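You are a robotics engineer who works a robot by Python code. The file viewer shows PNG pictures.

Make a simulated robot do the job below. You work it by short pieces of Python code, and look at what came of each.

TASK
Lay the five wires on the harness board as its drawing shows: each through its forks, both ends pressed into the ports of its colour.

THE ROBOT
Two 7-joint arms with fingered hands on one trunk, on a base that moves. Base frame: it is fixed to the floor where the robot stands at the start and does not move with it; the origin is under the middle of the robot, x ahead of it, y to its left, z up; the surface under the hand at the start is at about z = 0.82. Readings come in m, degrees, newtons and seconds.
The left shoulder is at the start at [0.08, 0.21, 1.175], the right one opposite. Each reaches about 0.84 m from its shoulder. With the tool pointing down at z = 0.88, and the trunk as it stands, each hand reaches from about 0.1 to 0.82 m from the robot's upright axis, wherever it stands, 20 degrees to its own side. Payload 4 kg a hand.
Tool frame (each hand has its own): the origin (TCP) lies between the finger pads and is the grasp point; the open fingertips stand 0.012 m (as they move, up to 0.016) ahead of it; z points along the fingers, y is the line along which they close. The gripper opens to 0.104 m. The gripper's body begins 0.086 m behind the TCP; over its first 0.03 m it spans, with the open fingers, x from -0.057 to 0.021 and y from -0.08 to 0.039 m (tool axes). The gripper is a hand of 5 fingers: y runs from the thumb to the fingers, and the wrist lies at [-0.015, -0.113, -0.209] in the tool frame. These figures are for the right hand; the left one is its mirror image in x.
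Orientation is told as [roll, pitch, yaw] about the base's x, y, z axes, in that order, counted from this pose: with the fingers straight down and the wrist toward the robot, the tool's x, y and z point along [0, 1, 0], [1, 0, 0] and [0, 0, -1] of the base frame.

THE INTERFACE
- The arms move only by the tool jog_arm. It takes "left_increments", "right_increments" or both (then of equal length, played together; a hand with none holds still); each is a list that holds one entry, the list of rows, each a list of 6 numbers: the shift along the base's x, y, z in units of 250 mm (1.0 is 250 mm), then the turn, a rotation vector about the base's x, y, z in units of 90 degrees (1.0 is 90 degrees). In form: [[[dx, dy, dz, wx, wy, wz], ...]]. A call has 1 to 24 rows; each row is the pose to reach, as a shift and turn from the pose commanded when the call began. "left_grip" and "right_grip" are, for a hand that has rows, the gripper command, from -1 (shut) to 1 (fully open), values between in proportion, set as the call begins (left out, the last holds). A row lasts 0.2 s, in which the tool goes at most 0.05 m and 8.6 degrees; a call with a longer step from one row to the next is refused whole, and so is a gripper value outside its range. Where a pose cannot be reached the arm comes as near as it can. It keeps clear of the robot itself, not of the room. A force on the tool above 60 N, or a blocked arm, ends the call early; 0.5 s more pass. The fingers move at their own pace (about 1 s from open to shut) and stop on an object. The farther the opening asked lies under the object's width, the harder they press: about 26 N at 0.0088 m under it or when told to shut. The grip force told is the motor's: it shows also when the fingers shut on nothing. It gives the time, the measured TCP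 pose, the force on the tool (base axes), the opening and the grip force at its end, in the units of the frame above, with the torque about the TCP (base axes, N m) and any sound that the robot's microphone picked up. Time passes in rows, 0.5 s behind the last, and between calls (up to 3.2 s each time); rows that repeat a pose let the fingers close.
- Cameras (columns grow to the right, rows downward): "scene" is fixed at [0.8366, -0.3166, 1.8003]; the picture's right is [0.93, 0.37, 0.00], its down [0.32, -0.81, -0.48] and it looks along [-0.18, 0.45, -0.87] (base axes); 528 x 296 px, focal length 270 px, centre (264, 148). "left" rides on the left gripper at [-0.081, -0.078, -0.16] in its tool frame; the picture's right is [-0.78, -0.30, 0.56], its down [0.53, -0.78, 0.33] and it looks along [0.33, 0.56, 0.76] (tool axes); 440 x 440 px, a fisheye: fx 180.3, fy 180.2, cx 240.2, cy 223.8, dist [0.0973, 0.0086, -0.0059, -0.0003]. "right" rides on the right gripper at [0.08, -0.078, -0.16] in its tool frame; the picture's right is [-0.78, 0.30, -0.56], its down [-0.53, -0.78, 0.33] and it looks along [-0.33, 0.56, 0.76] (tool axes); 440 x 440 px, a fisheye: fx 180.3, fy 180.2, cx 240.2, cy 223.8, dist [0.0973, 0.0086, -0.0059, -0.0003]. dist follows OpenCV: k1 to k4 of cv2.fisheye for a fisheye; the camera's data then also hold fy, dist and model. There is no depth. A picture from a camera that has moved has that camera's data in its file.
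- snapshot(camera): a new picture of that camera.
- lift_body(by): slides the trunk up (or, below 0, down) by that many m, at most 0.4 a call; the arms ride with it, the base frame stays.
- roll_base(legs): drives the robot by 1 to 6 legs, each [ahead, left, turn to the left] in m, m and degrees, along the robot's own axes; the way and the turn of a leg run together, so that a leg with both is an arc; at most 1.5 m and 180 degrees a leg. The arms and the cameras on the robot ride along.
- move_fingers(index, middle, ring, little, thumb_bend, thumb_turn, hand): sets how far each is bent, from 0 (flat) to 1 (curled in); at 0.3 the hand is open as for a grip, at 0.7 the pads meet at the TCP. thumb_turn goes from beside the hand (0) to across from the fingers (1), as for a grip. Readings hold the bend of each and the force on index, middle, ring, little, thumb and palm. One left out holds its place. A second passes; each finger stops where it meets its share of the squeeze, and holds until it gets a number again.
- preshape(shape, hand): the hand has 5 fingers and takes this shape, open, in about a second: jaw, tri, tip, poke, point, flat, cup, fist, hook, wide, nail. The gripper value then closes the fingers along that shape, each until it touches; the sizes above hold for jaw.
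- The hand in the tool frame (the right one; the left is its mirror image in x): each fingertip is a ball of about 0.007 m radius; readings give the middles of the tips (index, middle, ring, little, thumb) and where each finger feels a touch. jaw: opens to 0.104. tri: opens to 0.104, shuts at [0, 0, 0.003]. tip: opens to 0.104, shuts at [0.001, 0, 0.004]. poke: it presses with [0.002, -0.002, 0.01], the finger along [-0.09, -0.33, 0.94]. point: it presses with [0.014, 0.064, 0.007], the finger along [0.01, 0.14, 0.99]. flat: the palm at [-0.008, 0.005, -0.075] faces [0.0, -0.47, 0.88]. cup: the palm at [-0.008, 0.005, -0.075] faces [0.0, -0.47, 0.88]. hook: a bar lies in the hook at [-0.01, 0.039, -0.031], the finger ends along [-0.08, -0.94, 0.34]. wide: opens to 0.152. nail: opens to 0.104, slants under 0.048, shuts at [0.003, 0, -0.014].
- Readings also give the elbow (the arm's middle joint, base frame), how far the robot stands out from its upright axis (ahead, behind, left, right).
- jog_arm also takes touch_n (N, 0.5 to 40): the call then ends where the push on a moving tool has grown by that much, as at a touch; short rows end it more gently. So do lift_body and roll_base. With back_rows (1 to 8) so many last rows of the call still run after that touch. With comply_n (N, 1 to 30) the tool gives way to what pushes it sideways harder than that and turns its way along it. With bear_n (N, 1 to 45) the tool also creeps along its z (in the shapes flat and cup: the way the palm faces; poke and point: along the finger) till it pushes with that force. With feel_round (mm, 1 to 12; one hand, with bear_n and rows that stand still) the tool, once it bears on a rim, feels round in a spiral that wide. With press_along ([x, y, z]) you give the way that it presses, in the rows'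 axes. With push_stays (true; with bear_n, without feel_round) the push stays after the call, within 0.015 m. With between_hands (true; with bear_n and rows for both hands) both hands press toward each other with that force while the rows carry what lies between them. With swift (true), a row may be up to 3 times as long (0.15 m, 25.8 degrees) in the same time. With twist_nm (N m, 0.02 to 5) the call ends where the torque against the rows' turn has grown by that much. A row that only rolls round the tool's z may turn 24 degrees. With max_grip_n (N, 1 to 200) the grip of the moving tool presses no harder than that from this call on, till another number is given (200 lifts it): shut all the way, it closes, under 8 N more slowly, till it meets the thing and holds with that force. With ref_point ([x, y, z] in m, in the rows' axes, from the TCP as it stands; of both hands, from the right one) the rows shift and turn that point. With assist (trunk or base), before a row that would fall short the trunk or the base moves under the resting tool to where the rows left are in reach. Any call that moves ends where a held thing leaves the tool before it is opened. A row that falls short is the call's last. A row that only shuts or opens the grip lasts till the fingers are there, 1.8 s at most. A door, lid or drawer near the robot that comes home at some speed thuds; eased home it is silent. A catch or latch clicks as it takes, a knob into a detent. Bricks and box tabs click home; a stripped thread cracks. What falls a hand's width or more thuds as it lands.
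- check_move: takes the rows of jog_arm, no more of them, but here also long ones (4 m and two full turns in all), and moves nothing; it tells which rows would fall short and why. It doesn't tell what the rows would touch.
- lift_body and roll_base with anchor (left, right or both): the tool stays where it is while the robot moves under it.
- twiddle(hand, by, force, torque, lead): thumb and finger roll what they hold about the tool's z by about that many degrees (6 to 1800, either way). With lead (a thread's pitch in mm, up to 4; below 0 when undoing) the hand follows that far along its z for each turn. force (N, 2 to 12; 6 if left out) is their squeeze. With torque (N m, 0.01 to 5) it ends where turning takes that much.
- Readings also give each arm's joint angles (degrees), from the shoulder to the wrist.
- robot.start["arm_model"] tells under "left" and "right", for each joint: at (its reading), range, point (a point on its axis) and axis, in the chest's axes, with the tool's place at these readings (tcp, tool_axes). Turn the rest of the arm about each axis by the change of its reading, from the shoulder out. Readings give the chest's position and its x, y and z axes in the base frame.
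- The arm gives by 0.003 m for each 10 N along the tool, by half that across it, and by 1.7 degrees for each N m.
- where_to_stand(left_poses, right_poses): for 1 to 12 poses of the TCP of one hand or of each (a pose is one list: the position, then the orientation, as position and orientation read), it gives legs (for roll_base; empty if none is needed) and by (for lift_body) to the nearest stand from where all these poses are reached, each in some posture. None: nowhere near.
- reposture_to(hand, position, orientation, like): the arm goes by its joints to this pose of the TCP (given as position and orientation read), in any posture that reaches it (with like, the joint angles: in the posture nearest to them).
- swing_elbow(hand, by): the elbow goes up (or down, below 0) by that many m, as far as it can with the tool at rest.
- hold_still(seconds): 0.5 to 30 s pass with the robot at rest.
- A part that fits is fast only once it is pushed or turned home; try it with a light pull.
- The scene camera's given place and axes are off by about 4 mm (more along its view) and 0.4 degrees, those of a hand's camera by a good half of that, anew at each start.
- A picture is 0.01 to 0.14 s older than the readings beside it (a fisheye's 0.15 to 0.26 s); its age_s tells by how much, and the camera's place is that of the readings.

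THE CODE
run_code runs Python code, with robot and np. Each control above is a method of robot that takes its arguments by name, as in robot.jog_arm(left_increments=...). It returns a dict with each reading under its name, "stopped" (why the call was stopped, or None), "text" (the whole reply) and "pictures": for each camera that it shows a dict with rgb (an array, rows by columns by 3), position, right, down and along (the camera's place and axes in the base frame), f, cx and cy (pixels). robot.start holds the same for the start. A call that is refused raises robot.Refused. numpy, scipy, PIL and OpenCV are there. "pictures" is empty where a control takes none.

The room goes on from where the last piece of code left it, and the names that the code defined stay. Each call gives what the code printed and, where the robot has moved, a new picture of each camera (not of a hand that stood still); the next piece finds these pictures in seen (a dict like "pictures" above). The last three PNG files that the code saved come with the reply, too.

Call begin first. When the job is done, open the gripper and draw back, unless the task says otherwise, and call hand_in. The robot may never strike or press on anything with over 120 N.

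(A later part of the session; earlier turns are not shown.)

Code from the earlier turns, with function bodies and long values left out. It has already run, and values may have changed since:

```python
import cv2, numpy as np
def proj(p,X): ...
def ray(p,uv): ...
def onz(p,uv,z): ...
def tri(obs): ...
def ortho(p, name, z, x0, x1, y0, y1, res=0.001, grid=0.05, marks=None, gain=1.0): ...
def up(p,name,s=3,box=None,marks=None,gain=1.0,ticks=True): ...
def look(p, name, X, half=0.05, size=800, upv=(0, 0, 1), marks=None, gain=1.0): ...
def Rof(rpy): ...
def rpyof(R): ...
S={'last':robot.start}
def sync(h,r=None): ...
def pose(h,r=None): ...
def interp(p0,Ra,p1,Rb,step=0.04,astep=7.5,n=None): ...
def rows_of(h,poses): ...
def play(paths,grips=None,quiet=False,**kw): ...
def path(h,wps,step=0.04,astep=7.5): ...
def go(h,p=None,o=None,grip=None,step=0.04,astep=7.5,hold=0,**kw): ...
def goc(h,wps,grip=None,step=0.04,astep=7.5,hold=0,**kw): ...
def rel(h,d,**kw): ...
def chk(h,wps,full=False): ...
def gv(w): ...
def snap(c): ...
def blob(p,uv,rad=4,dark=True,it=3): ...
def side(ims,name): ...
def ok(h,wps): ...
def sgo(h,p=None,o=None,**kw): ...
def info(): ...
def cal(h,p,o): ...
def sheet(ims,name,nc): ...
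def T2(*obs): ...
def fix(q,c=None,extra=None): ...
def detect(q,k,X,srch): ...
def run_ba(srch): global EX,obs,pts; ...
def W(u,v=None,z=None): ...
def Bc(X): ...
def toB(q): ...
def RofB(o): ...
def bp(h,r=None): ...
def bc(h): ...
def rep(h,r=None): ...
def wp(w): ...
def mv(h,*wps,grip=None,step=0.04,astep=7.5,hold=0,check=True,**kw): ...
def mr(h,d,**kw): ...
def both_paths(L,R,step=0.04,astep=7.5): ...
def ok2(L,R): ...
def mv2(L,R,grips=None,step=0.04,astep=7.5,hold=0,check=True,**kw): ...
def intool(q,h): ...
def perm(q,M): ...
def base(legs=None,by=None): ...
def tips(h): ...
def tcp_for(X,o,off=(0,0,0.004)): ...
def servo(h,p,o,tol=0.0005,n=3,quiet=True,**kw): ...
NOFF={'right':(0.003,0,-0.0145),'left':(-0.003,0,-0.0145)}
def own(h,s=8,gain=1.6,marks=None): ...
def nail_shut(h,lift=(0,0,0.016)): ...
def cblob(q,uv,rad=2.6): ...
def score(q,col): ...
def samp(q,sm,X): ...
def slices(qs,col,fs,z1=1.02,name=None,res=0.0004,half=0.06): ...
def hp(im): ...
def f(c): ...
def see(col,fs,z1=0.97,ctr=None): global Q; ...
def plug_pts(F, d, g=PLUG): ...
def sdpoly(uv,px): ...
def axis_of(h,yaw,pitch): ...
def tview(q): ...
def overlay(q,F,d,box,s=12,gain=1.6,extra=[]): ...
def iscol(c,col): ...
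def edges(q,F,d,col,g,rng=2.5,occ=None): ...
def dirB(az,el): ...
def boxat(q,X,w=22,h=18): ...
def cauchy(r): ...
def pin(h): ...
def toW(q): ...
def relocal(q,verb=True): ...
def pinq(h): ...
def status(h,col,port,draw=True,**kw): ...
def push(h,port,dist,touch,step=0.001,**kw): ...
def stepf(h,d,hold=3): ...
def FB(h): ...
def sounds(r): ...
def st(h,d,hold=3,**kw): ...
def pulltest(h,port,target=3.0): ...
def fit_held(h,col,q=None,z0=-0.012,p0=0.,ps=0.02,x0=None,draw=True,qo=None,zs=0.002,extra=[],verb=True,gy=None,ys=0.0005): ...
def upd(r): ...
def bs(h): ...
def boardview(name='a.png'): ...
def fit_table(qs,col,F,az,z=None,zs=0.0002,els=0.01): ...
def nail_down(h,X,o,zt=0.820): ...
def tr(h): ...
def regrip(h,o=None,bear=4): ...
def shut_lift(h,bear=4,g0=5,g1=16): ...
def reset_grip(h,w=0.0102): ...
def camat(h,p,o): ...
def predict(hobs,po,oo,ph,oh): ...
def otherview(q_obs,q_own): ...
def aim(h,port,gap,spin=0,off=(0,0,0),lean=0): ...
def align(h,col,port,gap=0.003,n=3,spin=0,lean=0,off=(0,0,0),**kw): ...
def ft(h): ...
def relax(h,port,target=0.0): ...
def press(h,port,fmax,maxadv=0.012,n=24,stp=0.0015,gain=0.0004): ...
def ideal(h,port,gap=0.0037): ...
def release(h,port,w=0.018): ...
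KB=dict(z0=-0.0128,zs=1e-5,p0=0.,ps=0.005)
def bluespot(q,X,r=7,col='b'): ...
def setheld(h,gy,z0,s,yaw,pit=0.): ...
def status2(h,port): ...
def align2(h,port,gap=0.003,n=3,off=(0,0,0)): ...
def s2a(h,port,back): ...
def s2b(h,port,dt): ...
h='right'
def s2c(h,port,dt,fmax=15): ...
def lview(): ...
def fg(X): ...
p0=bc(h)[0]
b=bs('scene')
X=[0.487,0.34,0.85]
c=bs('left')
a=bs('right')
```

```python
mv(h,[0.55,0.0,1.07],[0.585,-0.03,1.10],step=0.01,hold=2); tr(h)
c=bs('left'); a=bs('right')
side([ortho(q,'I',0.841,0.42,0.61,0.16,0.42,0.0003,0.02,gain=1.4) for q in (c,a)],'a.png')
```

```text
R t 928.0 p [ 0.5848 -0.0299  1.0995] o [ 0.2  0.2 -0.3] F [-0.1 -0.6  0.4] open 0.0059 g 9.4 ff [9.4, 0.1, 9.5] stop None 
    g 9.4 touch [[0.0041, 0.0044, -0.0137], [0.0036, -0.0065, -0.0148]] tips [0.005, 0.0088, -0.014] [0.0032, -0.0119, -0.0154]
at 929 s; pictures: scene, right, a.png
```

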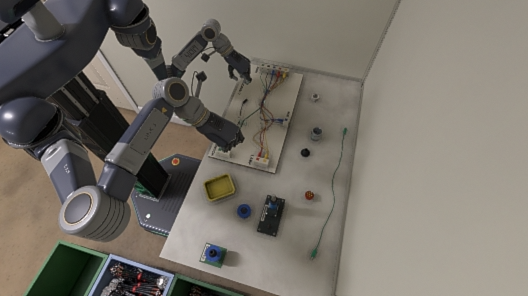

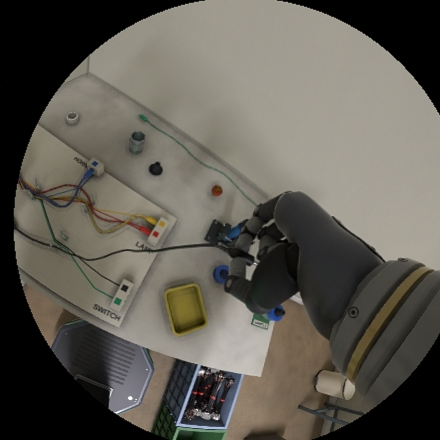

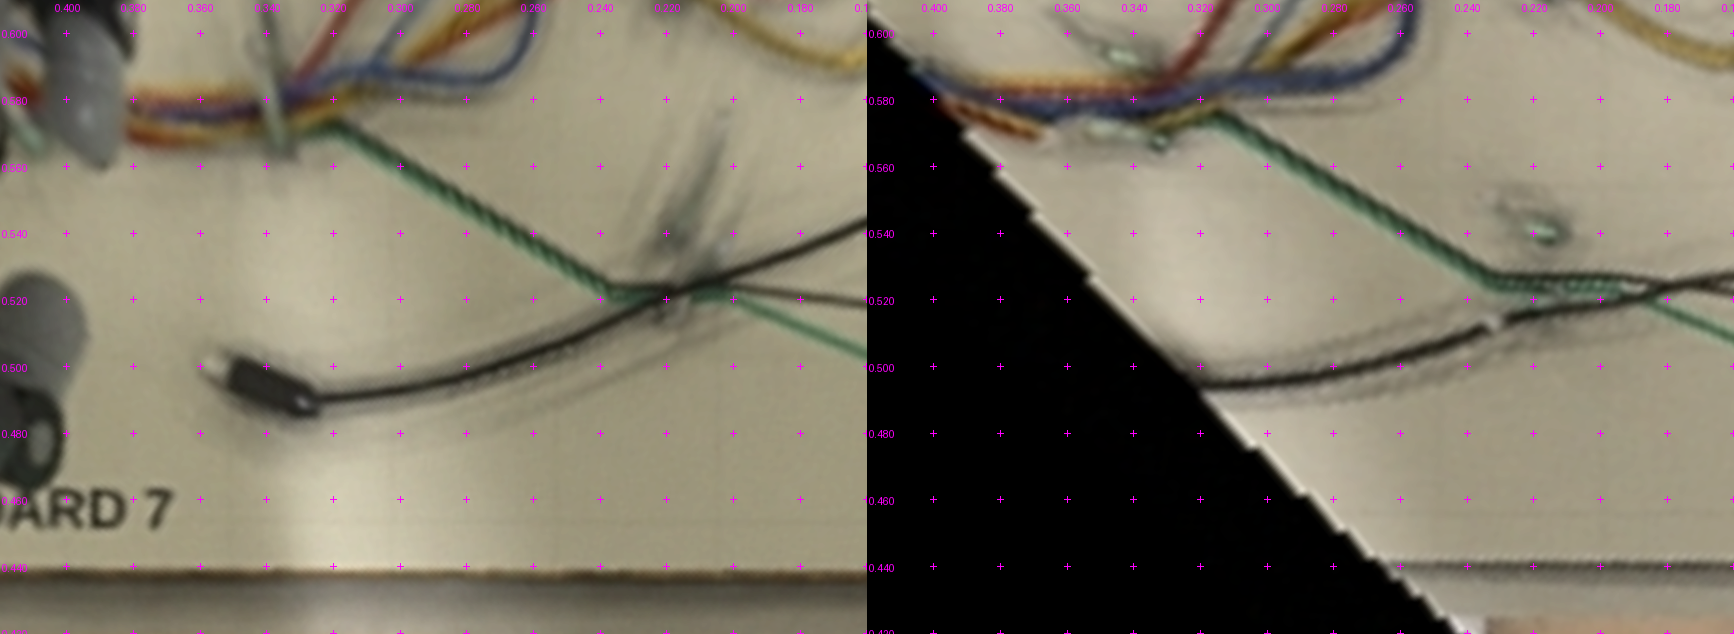

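```python
mv(h,[0.57,-0.025,1.08],step=0.005,hold=3)
h='left'
mv(h,([0.485,0.335,0.90],[0,0,-15]),step=0.015,hold=3)
c=relocal(bs('left')); b=bs('scene')
side([ortho(q,'I',0.841,0.44,0.59,0.24,0.40,0.00025,0.02,gain=1.4) for q in (c,b)],'a.png')
```

```text
R t 934.9 p [ 0.5705 -0.0248  1.0778] o [ 0.2  0.2 -0.3] F [0.2 0.3 0.5] open 0.0059 g 10.5 ff [9.5, 0.0, 9.5] stop None 
L t 936.2 p [0.4852 0.3351 0.8995] o [  0.2   0.  -14.9] F [0.  0.  0.3] open 0.0218 g 0.1 ff [0.1, 0.0, 0.0] stop None 
  reloc [-0.0018  0.0001  0.0017 -0.0002  0.0005 -0.0002] {'Mg': [-0.1, 0.1], 'Sk': [0.0, 0.0], 'Sg': [0.1, -0.0], 'qH': [-0.1, 0.2], 'qSk': [-0.0, -0.0], 'qSg': [-0.1, -0.1], 'qLy': [0.2, -0.1], 'qLr': [0.1, 0.0]}
at 936 s; pictures: scene, right, left, a.png
```

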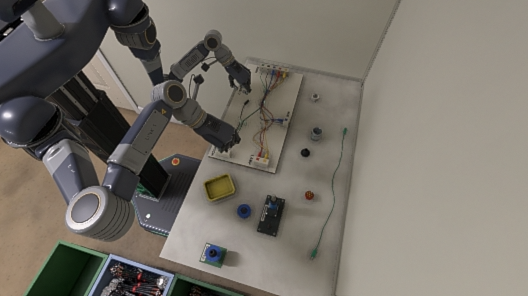

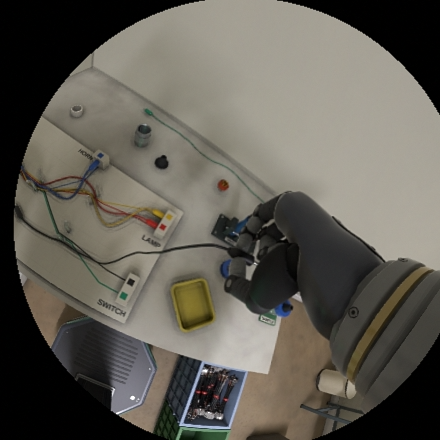

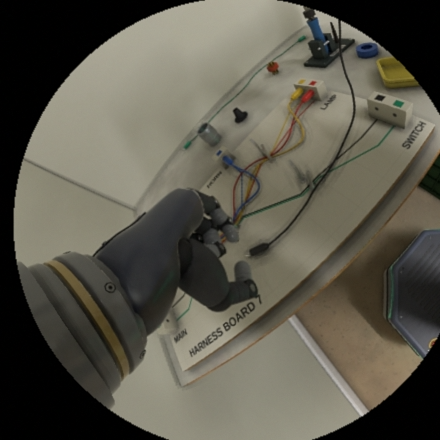

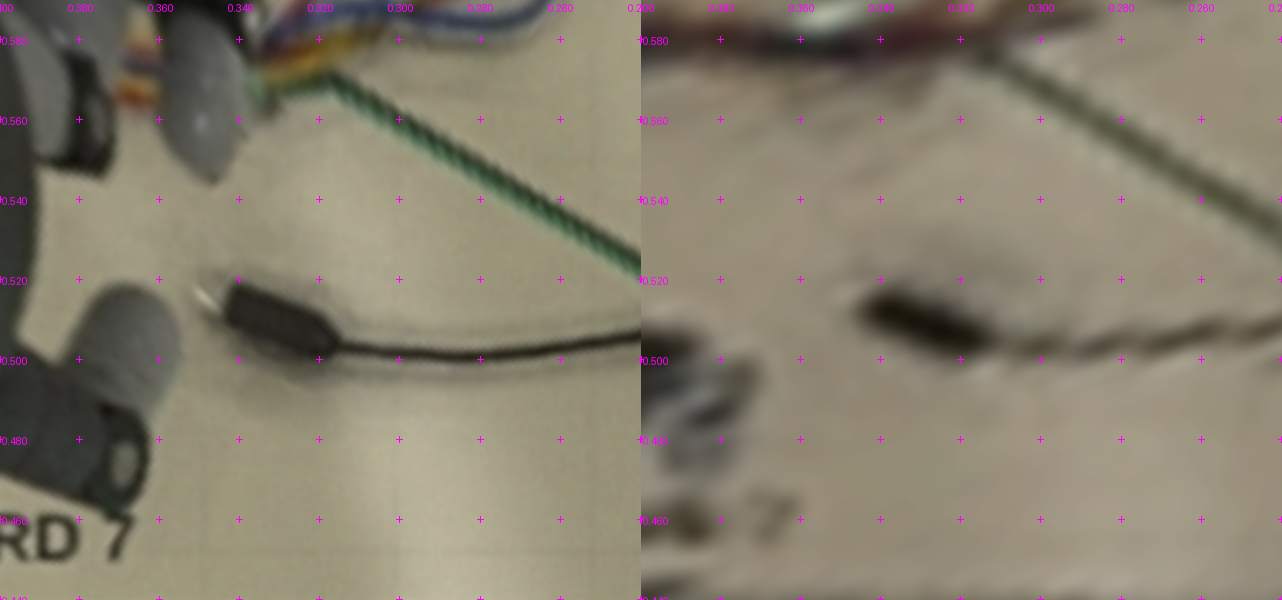

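```python
mv('right',[0.538,-0.025,1.07],step=0.005,hold=3)
upd(robot.hold_still(seconds=3)); c1=bs('left')
upd(robot.hold_still(seconds=3)); c=bs('left')
side([ortho(q,'I',0.841,0.44,0.59,0.20,0.40,0.00025,0.02,gain=1.4) for q in (c1,c)],'a.png')
```

```text
R t 938.3 p [ 0.5397 -0.0242  1.0691] o [ 0.2  0.2 -0.3] F [-0.2 -0.1  0.2] open 0.0059 g 10.0 ff [9.6, 0.1, 9.5] stop None
at 946 s; pictures: scene, right, a.png
```

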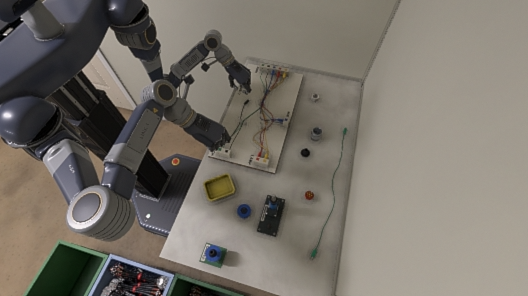

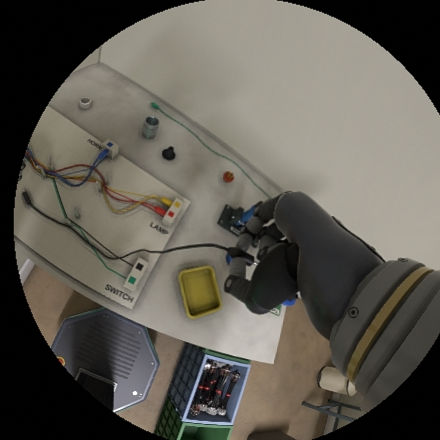

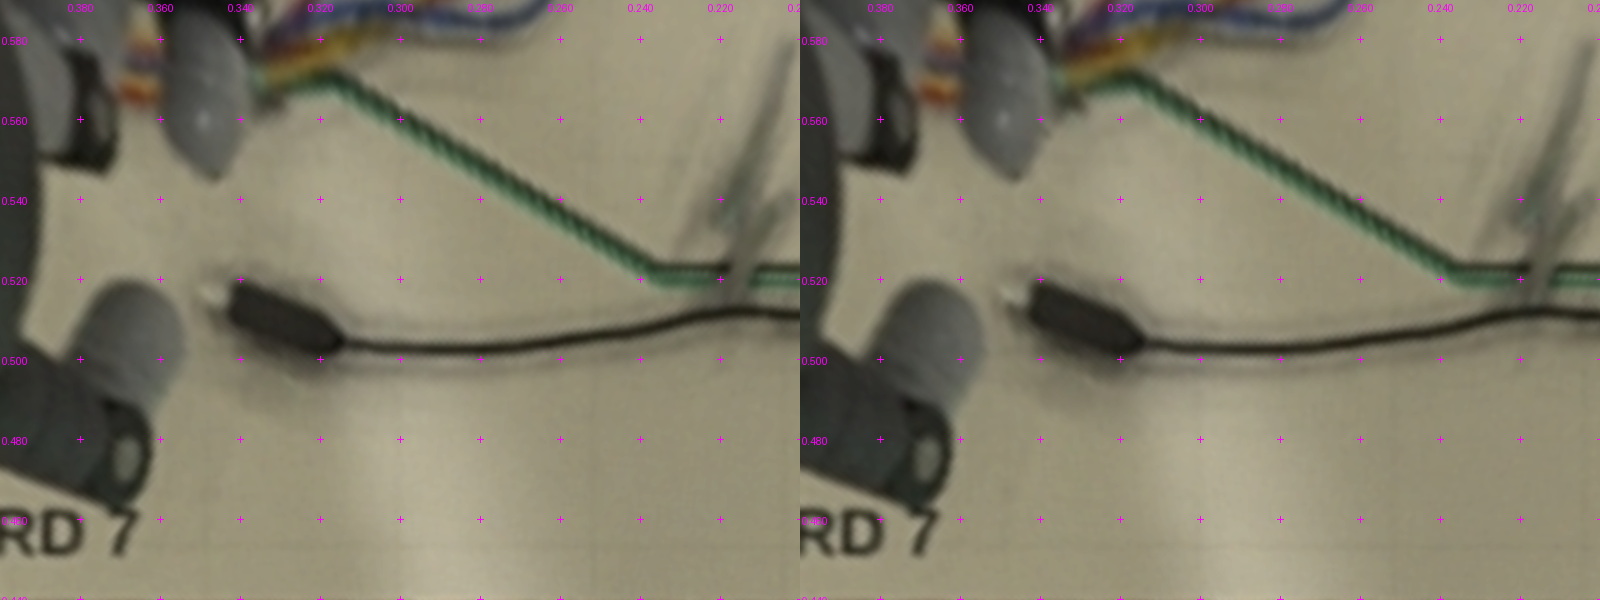

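```python
mv('right',[0.515,-0.04,1.085],[0.505,-0.085,1.10],step=0.006,hold=3)
upd(robot.hold_still(seconds=2)); c1=bs('left')
mv('right',[0.505,-0.078,1.075],step=0.006,hold=3)
upd(robot.hold_still(seconds=3)); c=bs('left')
side([ortho(q,'I',0.841,0.44,0.59,0.18,0.38,0.00025,0.02,gain=1.4) for q in (c1,c)],'a.png')
```

```text
R t 949.5 p [ 0.5049 -0.0857  1.0986] o [ 0.2  0.2 -0.3] F [ 0.4 -0.4 -0.5] open 0.0059 g 10.0 ff [9.3, 0.1, 9.2] stop None 
R t 953.4 p [ 0.5045 -0.0768  1.074 ] o [ 0.2  0.2 -0.2] F [ 0.3 -0.4  0.2] open 0.0059 g 9.9 ff [9.2, 0.0, 9.2] stop None
at 956 s; pictures: scene, right, a.png
```

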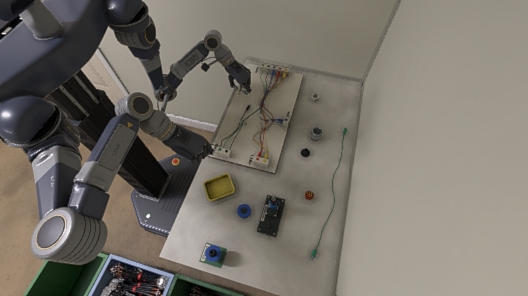

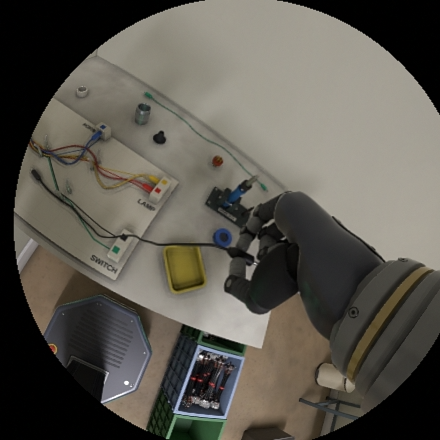

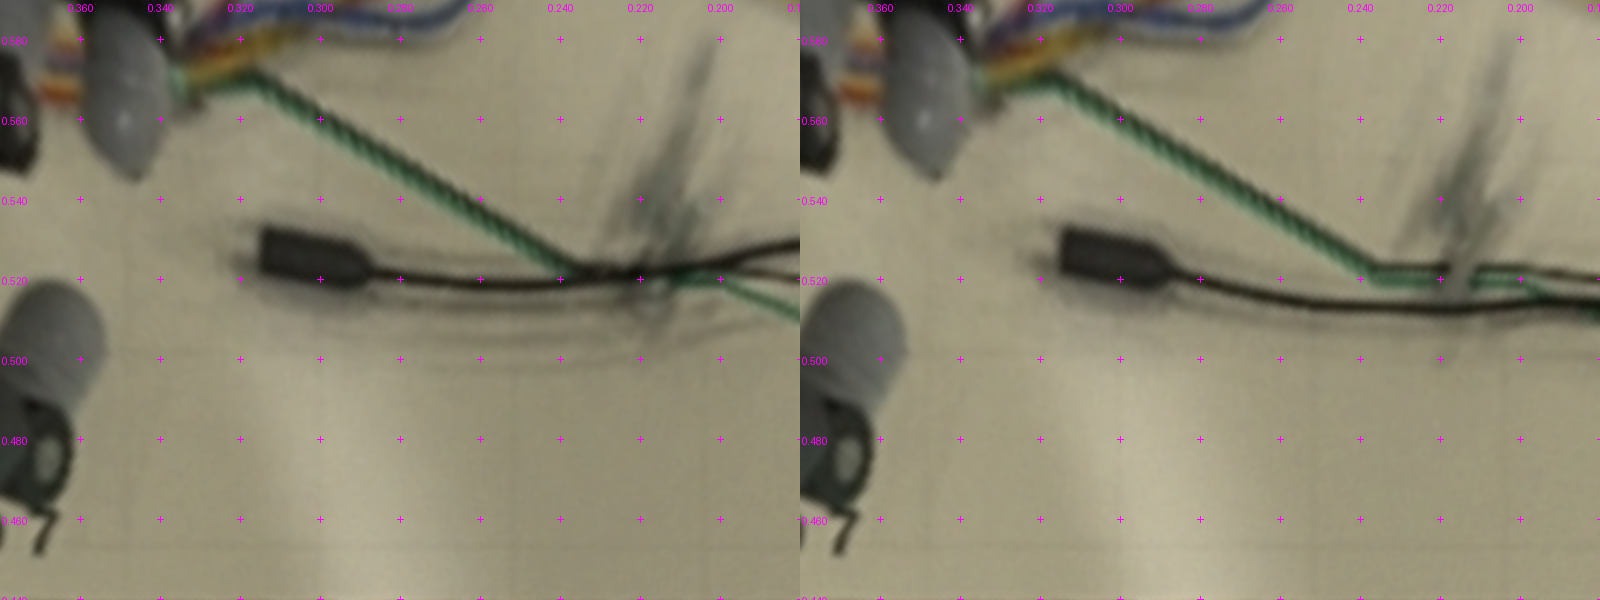

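```python
mv('right',[0.46,-0.085,1.075],[0.455,-0.135,1.075],step=0.006,hold=3)
upd(robot.hold_still(seconds=2)); c1=bs('left')
mv('right',[0.46,-0.128,1.055],step=0.006,hold=3)
upd(robot.hold_still(seconds=3)); c=bs('left'); info(); print(S['last']['left_fingertips'])
side([ortho(q,'I',0.841,0.44,0.61,0.18,0.38,0.00025,0.02,gain=1.4) for q in (c1,c)],'a.png')
```

```text
R t 960.5 p [ 0.4559 -0.1337  1.0731] o [ 0.2  0.2 -0.2] F [0.1 0.6 0.2] open 0.0059 g 10.4 ff [9.5, 0.0, 9.6] stop None 
R t 964.2 p [ 0.4601 -0.1269  1.0544] o [ 0.2  0.2 -0.3] F [ 0.3  0.2 -0.4] open 0.0059 g 10.0 ff [9.5, 0.0, 9.4] stop None 
   left_elbow [0.1559, 0.2552, 0.9288]
   right_elbow [0.4076, -0.4086, 1.2535]
   left_joint angles [89.9, 6.4, -51.2, 118.9, 33.5, -95.9, -40.6]
   right_joint angles [49.4, 94.9, -79.2, 139.7, 64.5, -92.9, 88.9]
   stands out [0.43, 0.27, 0.422, 0.512]
   robot x, y, heading [0.1139, 0.0237, 4.6]
   chest position [0.1126, 0.0205, 1.2281]
   trunk travel left (down, up) [-0.603, 0.237]
[[-0.0029, 0.0186, -0.0143], [0.0099, -0.0045, -0.0468], [0.0242, -0.0071, -0.0545], [0.0369, -0.0081, -0.0618], [-0.0033, -0.0186, -0.015]]
at 967 s; pictures: scene, right, a.png
```

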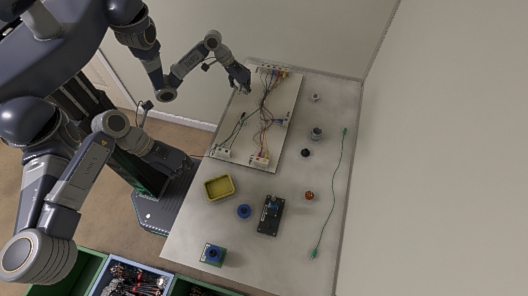

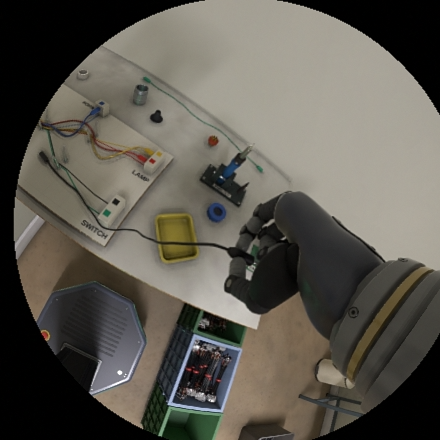

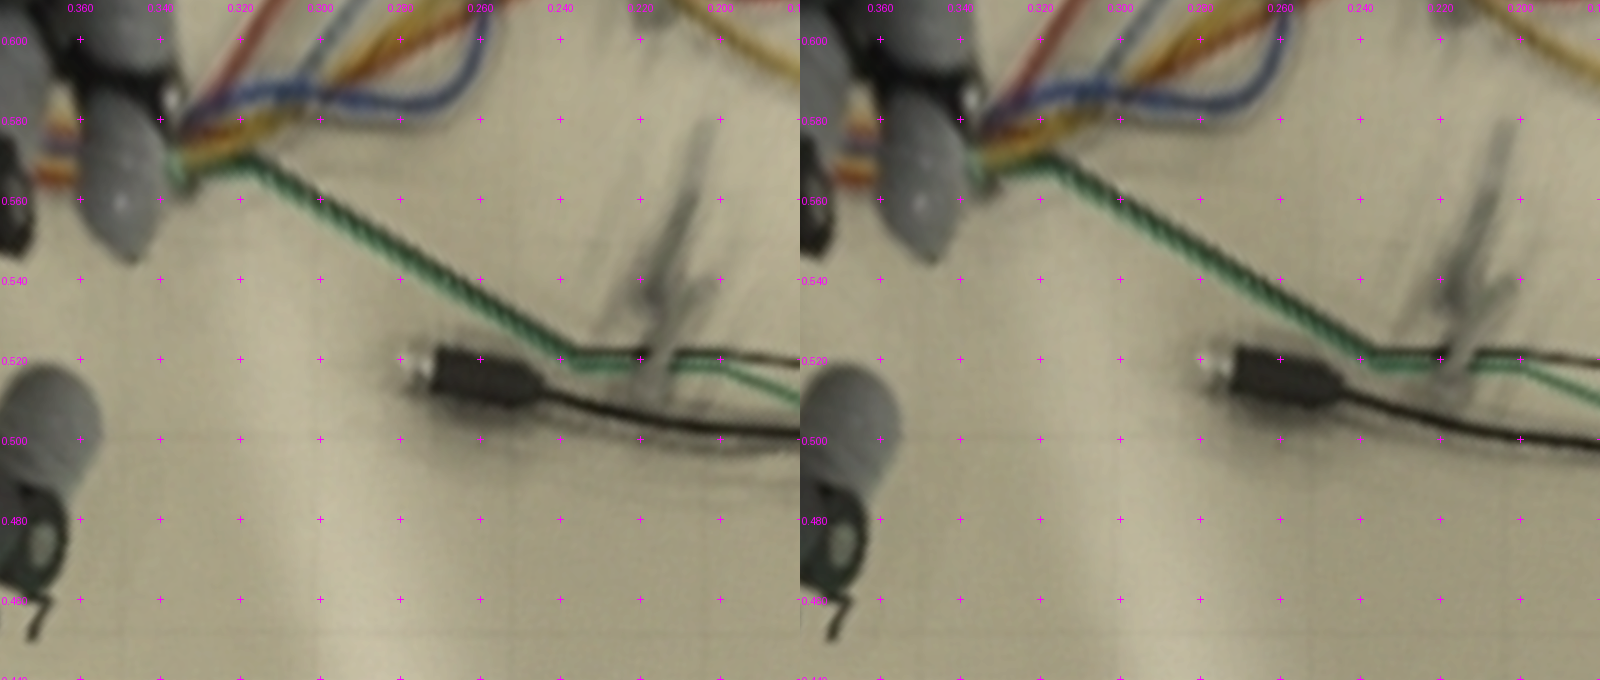

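```python
F,d,E=fit_table([relocal(c)],'k',[0.518,0.272],80,z=0.841)
X=F-d*0.0155; az=np.degrees(np.arctan2(d[1],d[0])); o=[0,0,az-90+3]
mv(h,(tcp_for([X[0],X[1],0.915],o,NOFF[h]),o),step=0.02,hold=1)
mv(h,(tcp_for([X[0],X[1],0.868],o,NOFF[h]),o),step=0.008,hold=2,touch_n=2.5); ft(h); info()
q=relocal(bs(h)); F,d,E=fit_table([q],'k',F,az,z=0.841); 
side([overlay(q,F,d,boxat(q,F-d*0.012)),look(q,None,[0.53,0.245,0.86],0.06,600,gain=1.4)['I'],look(bs('right'),None,[0.53,0.26,0.86],0.08,600,gain=1.4)['I']],'a.png')
```

```text
reloc [ 0.0003  0.0002  0.0001 -0.0001  0.0002  0.0015] {'Mg': [0.0, 0.1], 'Sk': [0.1, 0.0], 'Sg': [-0.0, -0.0], 'qH': [-0.0, -0.0], 'qSk': [0.0, 0.0], 'qSg': [-0.1, -0.1], 'qLy': [-0.1, 0.0], 'qLr': [0.1, 0.1]}
  n [79] inl 81 F [0.5178 0.2722 0.841 ] az,el [79.2  0. ]
L t 968.9 p [0.5155 0.2601 0.9001] o [ 0.2 -0.1 -7.8] F [0.1 0.1 0.4] open 0.0218 g 0.0 ff [0.2, 0.0, 0.1] stop None 
L t 971.4 p [0.5154 0.2587 0.8527] o [ 0.2  0.  -7.9] F [-0.2  0.4  0.5] open 0.0218 g 0.1 ff [0.0, 0.0, 0.0] stop None 
   F [-0.2  0.3  0.2] ff [0.0, 0.0, 0.0, 0.1, 0.0, 0.1] touch None
   left_elbow [0.1493, 0.1705, 0.9382]
   right_elbow [0.4076, -0.4086, 1.2535]
   left_joint angles [78.3, -10.8, -53.2, 117.8, 12.0, -80.1, -34.2]
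   right_joint angles [49.4, 94.9, -79.2, 139.7, 64.5, -92.9, 88.9]
   stands out [0.461, 0.27, 0.331, 0.512]
   robot x, y, heading [0.1139, 0.0237, 4.6]
   chest position [0.1127, 0.0201, 1.2281]
   trunk travel left (down, up) [-0.603, 0.237]
  reloc [-0.0006 -0.0004  0.0016 -0.0004 -0.0011 -0.0005] {'Sk': [0.1, 0.1], 'Sg': [0.1, 0.0], 'qH': [-0.3, 0.0], 'qSk': [-0.0, 0.0], 'qSg': [-0.1, -0.1], 'qLy': [0.0, -0.0], 'qLr': [0.0, -0.1]}
  n [68] inl 53 F [0.5173 0.2722 0.841 ] az,el [80.3  0. ]
at 971 s; pictures: scene, left, a.png
```

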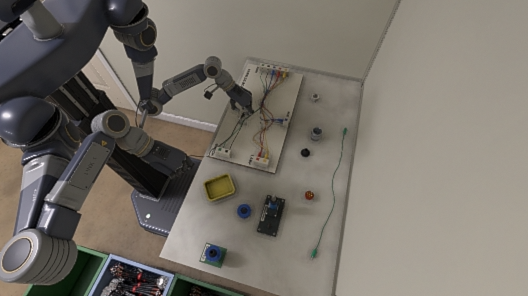

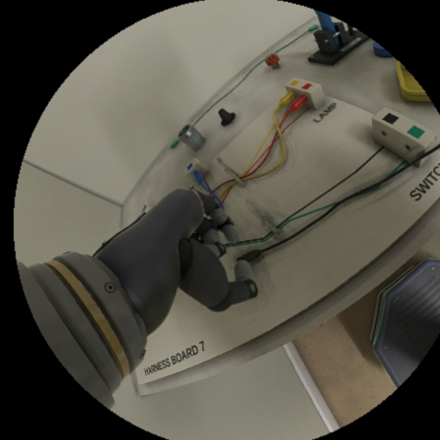

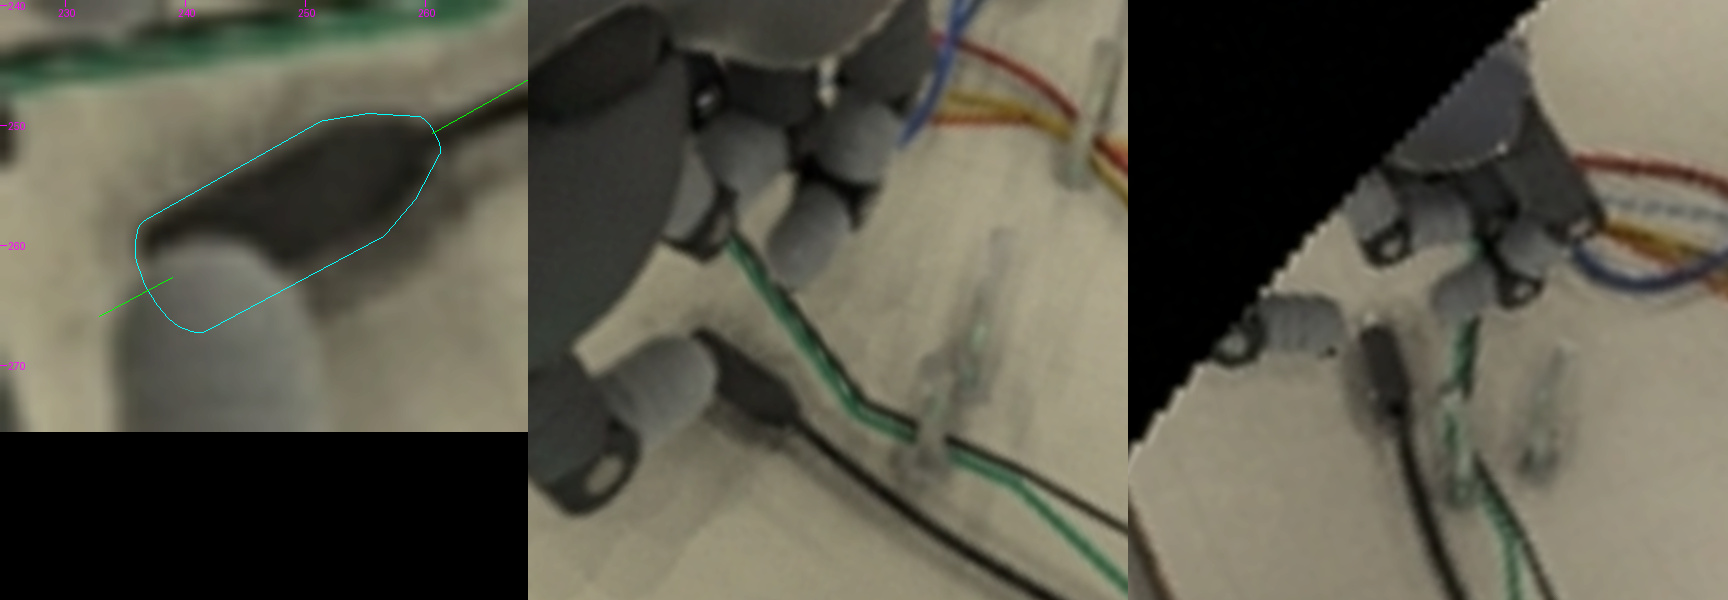

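```python
X=F-d*0.0150
nail_down(h,X,o,zt=0.835); ft(h)
nail_shut(h); tr(h)
side([fit_held('left','k',**KB),fit_held('right','k',**KB)],'a.png'); tr('right')
```

```text
err [-0.0001  0.0007 -0.0141]
L t 974.7 p [0.5153 0.2596 0.8271] o [ 0.2 -0.2 -8. ] F [ 0.4 -0.9  3.7] open 0.0219 g 0.0 ff [3.1, 0.1, 0.5] stop None 
  tips (array([0.5321, 0.2543, 0.8413]), array([0.4958, 0.2604, 0.8419]))
   F [-0.1 -0.1  1.7] ff [3.1, 0.1, 0.1, 0.0, 0.5, 0.0] touch [[-0.0055, 0.0135, -0.0071], None, None, None, [-0.003, -0.019, -0.0069]]
L t 976.8 p [0.5159 0.2609 0.8279] o [ 0.2 -0.3 -7.9] F [0.7 0.2 4. ] open 0.0092 g 5.2 ff [6.8, 0.0, 3.4] stop None 
  tips (array([0.5251, 0.2551, 0.843 ]), array([0.5025, 0.2593, 0.844 ]))
L t 977.7 p [0.5153 0.2613 0.8429] o [ 0.2 -0.2 -7.9] F [ 0.1 -0.2 -0.1] open 0.0085 g 5.2 ff [3.4, 0.0, 3.4] stop None 
L t 978.8 p [0.5153 0.2613 0.8427] o [ 0.1 -0.1 -7.9] F [ 0.1  0.1 -0.4] open 0.0065 g 9.9 ff [8.2, 0.1, 8.3] stop None 
    g 9.9 touch [[-0.0033, 0.0056, -0.0144], [-0.0028, -0.0072, -0.0149]] tips [-0.0038, 0.0084, -0.014] [-0.0026, -0.0107, -0.016]
  left inl 56 / 82 grip y,z [-0.0013 -0.0128] fing y -0.0012 sep 0.0191 front 0.0153 yaw,pitch [1.5 0. ] tip [ 0.0208 -0.0007 -0.0128]
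  right inl 70 / 84 grip y,z [-0.0024 -0.0128] fing y -0.0016 sep 0.0209 front 0.0148 yaw,pitch [3.6 0. ] tip [-0.0203 -0.0009 -0.0128]
    g 10.5 touch [[0.0036, 0.0039, -0.0136], [0.0029, -0.0073, -0.0153]] tips [0.005, 0.0088, -0.014] [0.0025, -0.0121, -0.0151]
at 979 s; pictures: scene, left, a.png
```

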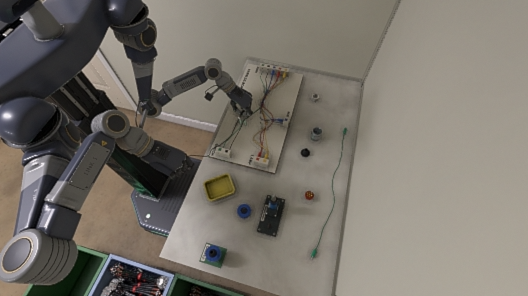

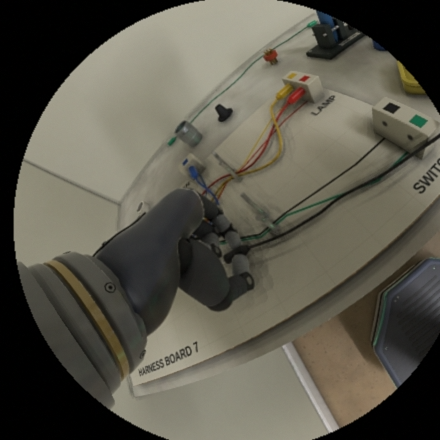

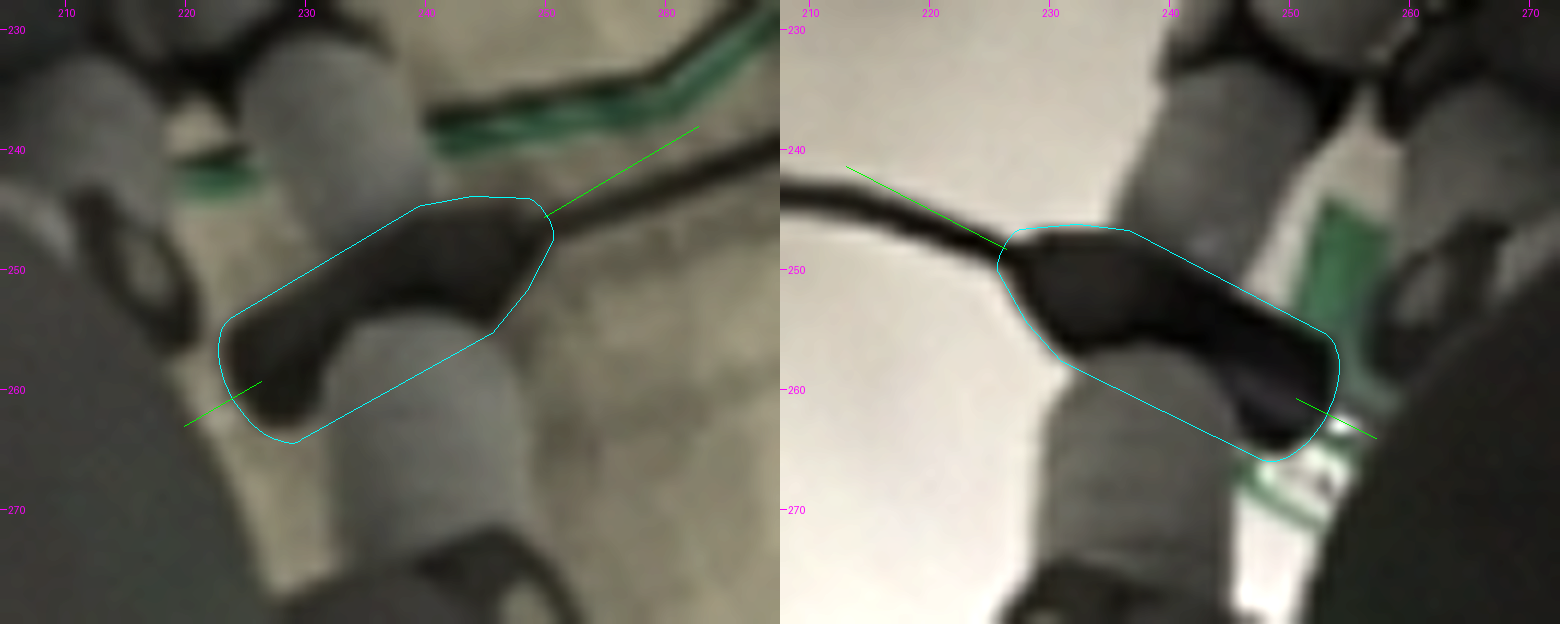

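```python
mv('left',([0.51,0.27,0.91],[0,0,-8]),([0.51,0.30,0.99],[0,0,-8]),step=0.015)
mv2([([0.53,0.335,1.02],[0,0,-10])],[([0.46,-0.127,1.02],[0,0,-10])],step=0.015)
mv2([([0.622,0.498,1.0],[0,0,-16])],[([0.478,0.047,1.0],[0,0,-16])],step=0.015,hold=2)
mv2([([0.622,0.498,0.965],[0,0,-16])],[([0.478,0.047,0.965],[0,0,-16])],step=0.015,hold=3)
tr('left'); tr('right'); info()
see('k',[1,2,4],ctr=[[0.585,0.36,0.87],[0.545,0.26,0.87]])
```

```text
L t 981.4 p [0.5088 0.3002 0.9889] o [ 0.1  0.2 -7.9] F [ 0.7  0.3 -0.5] open 0.0066 g 9.7 ff [9.1, 0.0, 9.1] stop None 
L t 982.9 p [0.5293 0.3362 1.018 ] o [-0.4  0.4 -9.7] F [ 0.3 -0.1 -0.5] open 0.0066 g 9.8 ff [9.1, 0.0, 9.0] stop None 
R t 982.9 p [ 0.4615 -0.1253  1.0205] o [ 0.1 -0.1 -9.7] F [-0.4  0.1 -0.4] open 0.0059 g 9.9 ff [9.6, 0.0, 9.6] stop None 
L t 986.2 p [0.6208 0.5002 0.9988] o [  0.    0.1 -15.7] F [-0.2  0.4  0.5] open 0.0067 g 10.0 ff [8.7, 0.0, 8.8] stop None 
R t 986.2 p [0.4782 0.0481 0.9984] o [  0.1   0.  -15.8] F [-1.1 -0.1 -0.2] open 0.0058 g 10.1 ff [9.2, 0.1, 9.2] stop None 
L t 988.2 p [0.6217 0.4981 0.9633] o [ -0.1   0.1 -15.6] F [-0.6  0.3  0.2] open 0.0067 g 10.0 ff [8.9, 0.1, 8.8] stop None 
R t 988.2 p [0.4787 0.0486 0.9646] o [  0.    0.  -15.8] F [-0.6  0.1 -0.1] open 0.0058 g 9.3 ff [9.2, 0.0, 9.2] stop None 
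    g 10.0 touch [[-0.0041, 0.0049, -0.0137], [-0.0037, -0.0076, -0.015]] tips [-0.0053, 0.0091, -0.0136] [-0.0042, -0.0122, -0.015]
    g 9.3 touch [[0.0043, 0.004, -0.014], [0.0033, -0.0068, -0.0147]] tips [0.0047, 0.0078, -0.0135] [0.003, -0.0123, -0.0154]
   left_elbow [0.2355, 0.4545, 1.0326]
   right_elbow [0.5065, -0.1511, 1.25]
   left_joint angles [67.2, 52.3, -37.7, 73.3, 56.1, -86.2, -37.5]
   right_joint angles [-4.7, 93.1, -104.8, 108.3, 59.4, -98.8, 129.8]
   stands out [0.557, 0.27, 0.589, 0.278]
   robot x, y, heading [0.1139, 0.0237, 4.6]
   chest position [0.1133, 0.0225, 1.2294]
   trunk travel left (down, up) [-0.603, 0.237]
at 988 s; pictures: scene, right, left, a.png, b.png
```

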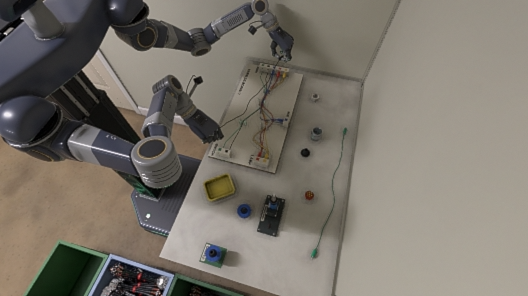

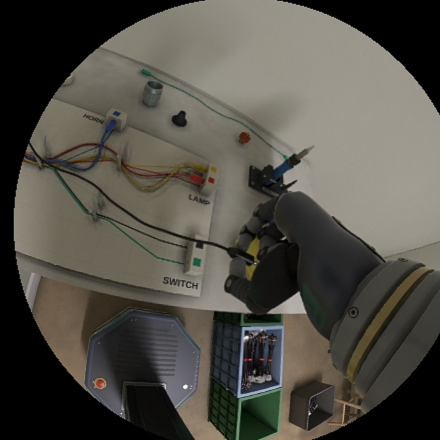

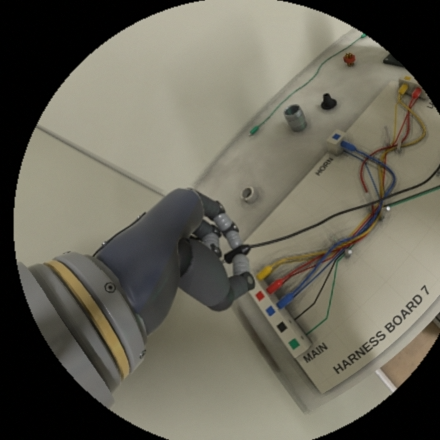

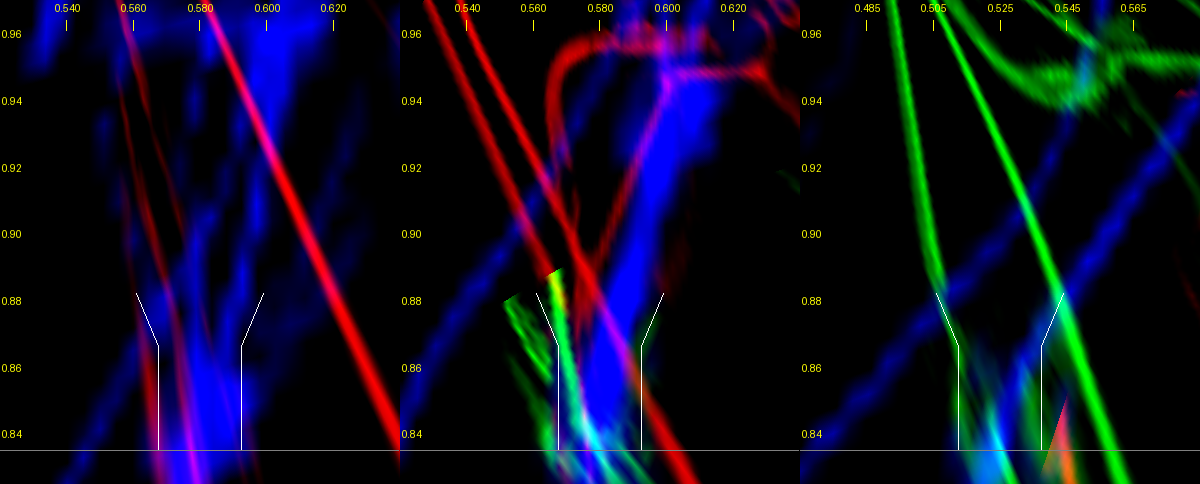

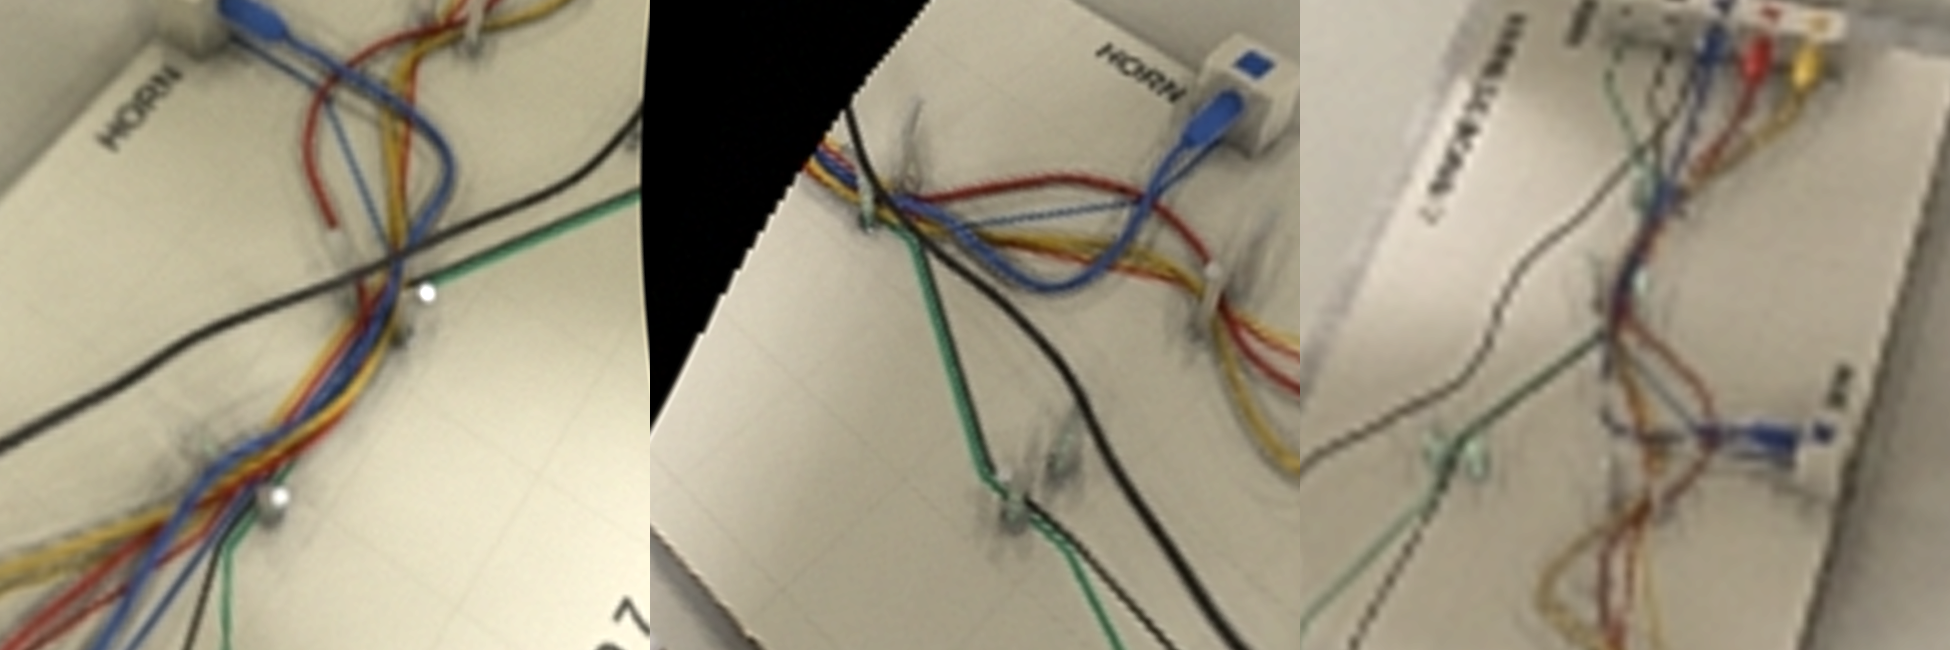

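```python
mv2([([0.631,0.496,0.945],[0,0,-8])],[([0.474,0.050,0.947],[0,0,-16])],step=0.008,astep=3,hold=4)
info(); see('k',[1,2,4],0.95,ctr=[[0.585,0.36,0.87],[0.545,0.26,0.87]])
```

```text
L t 989.6 p [0.6304 0.497  0.9439] o [-0.1  0.3 -7.7] F [-0.5  0.1  0. ] open 0.0067 g 9.8 ff [8.9, 0.0, 8.9] stop None 
R t 989.6 p [0.474  0.0516 0.9446] o [  0.    0.  -15.8] F [-0.2 -0.2  0.2] open 0.0055 g 10.1 ff [9.2, 0.0, 9.2] stop None 
   left_elbow [0.2322, 0.4433, 1.0188]
   right_elbow [0.5073, -0.1468, 1.2361]
   left_joint angles [66.3, 48.9, -38.5, 75.0, 49.8, -81.7, -30.0]
   right_joint angles [-6.0, 90.5, -106.9, 107.3, 57.0, -98.2, 131.4]
   stands out [0.567, 0.27, 0.569, 0.279]
   robot x, y, heading [0.1139, 0.0237, 4.6]
   chest position [0.1134, 0.0224, 1.2294]
   trunk travel left (down, up) [-0.603, 0.237]
at 990 s; pictures: scene, right, left, a.png, b.png
```

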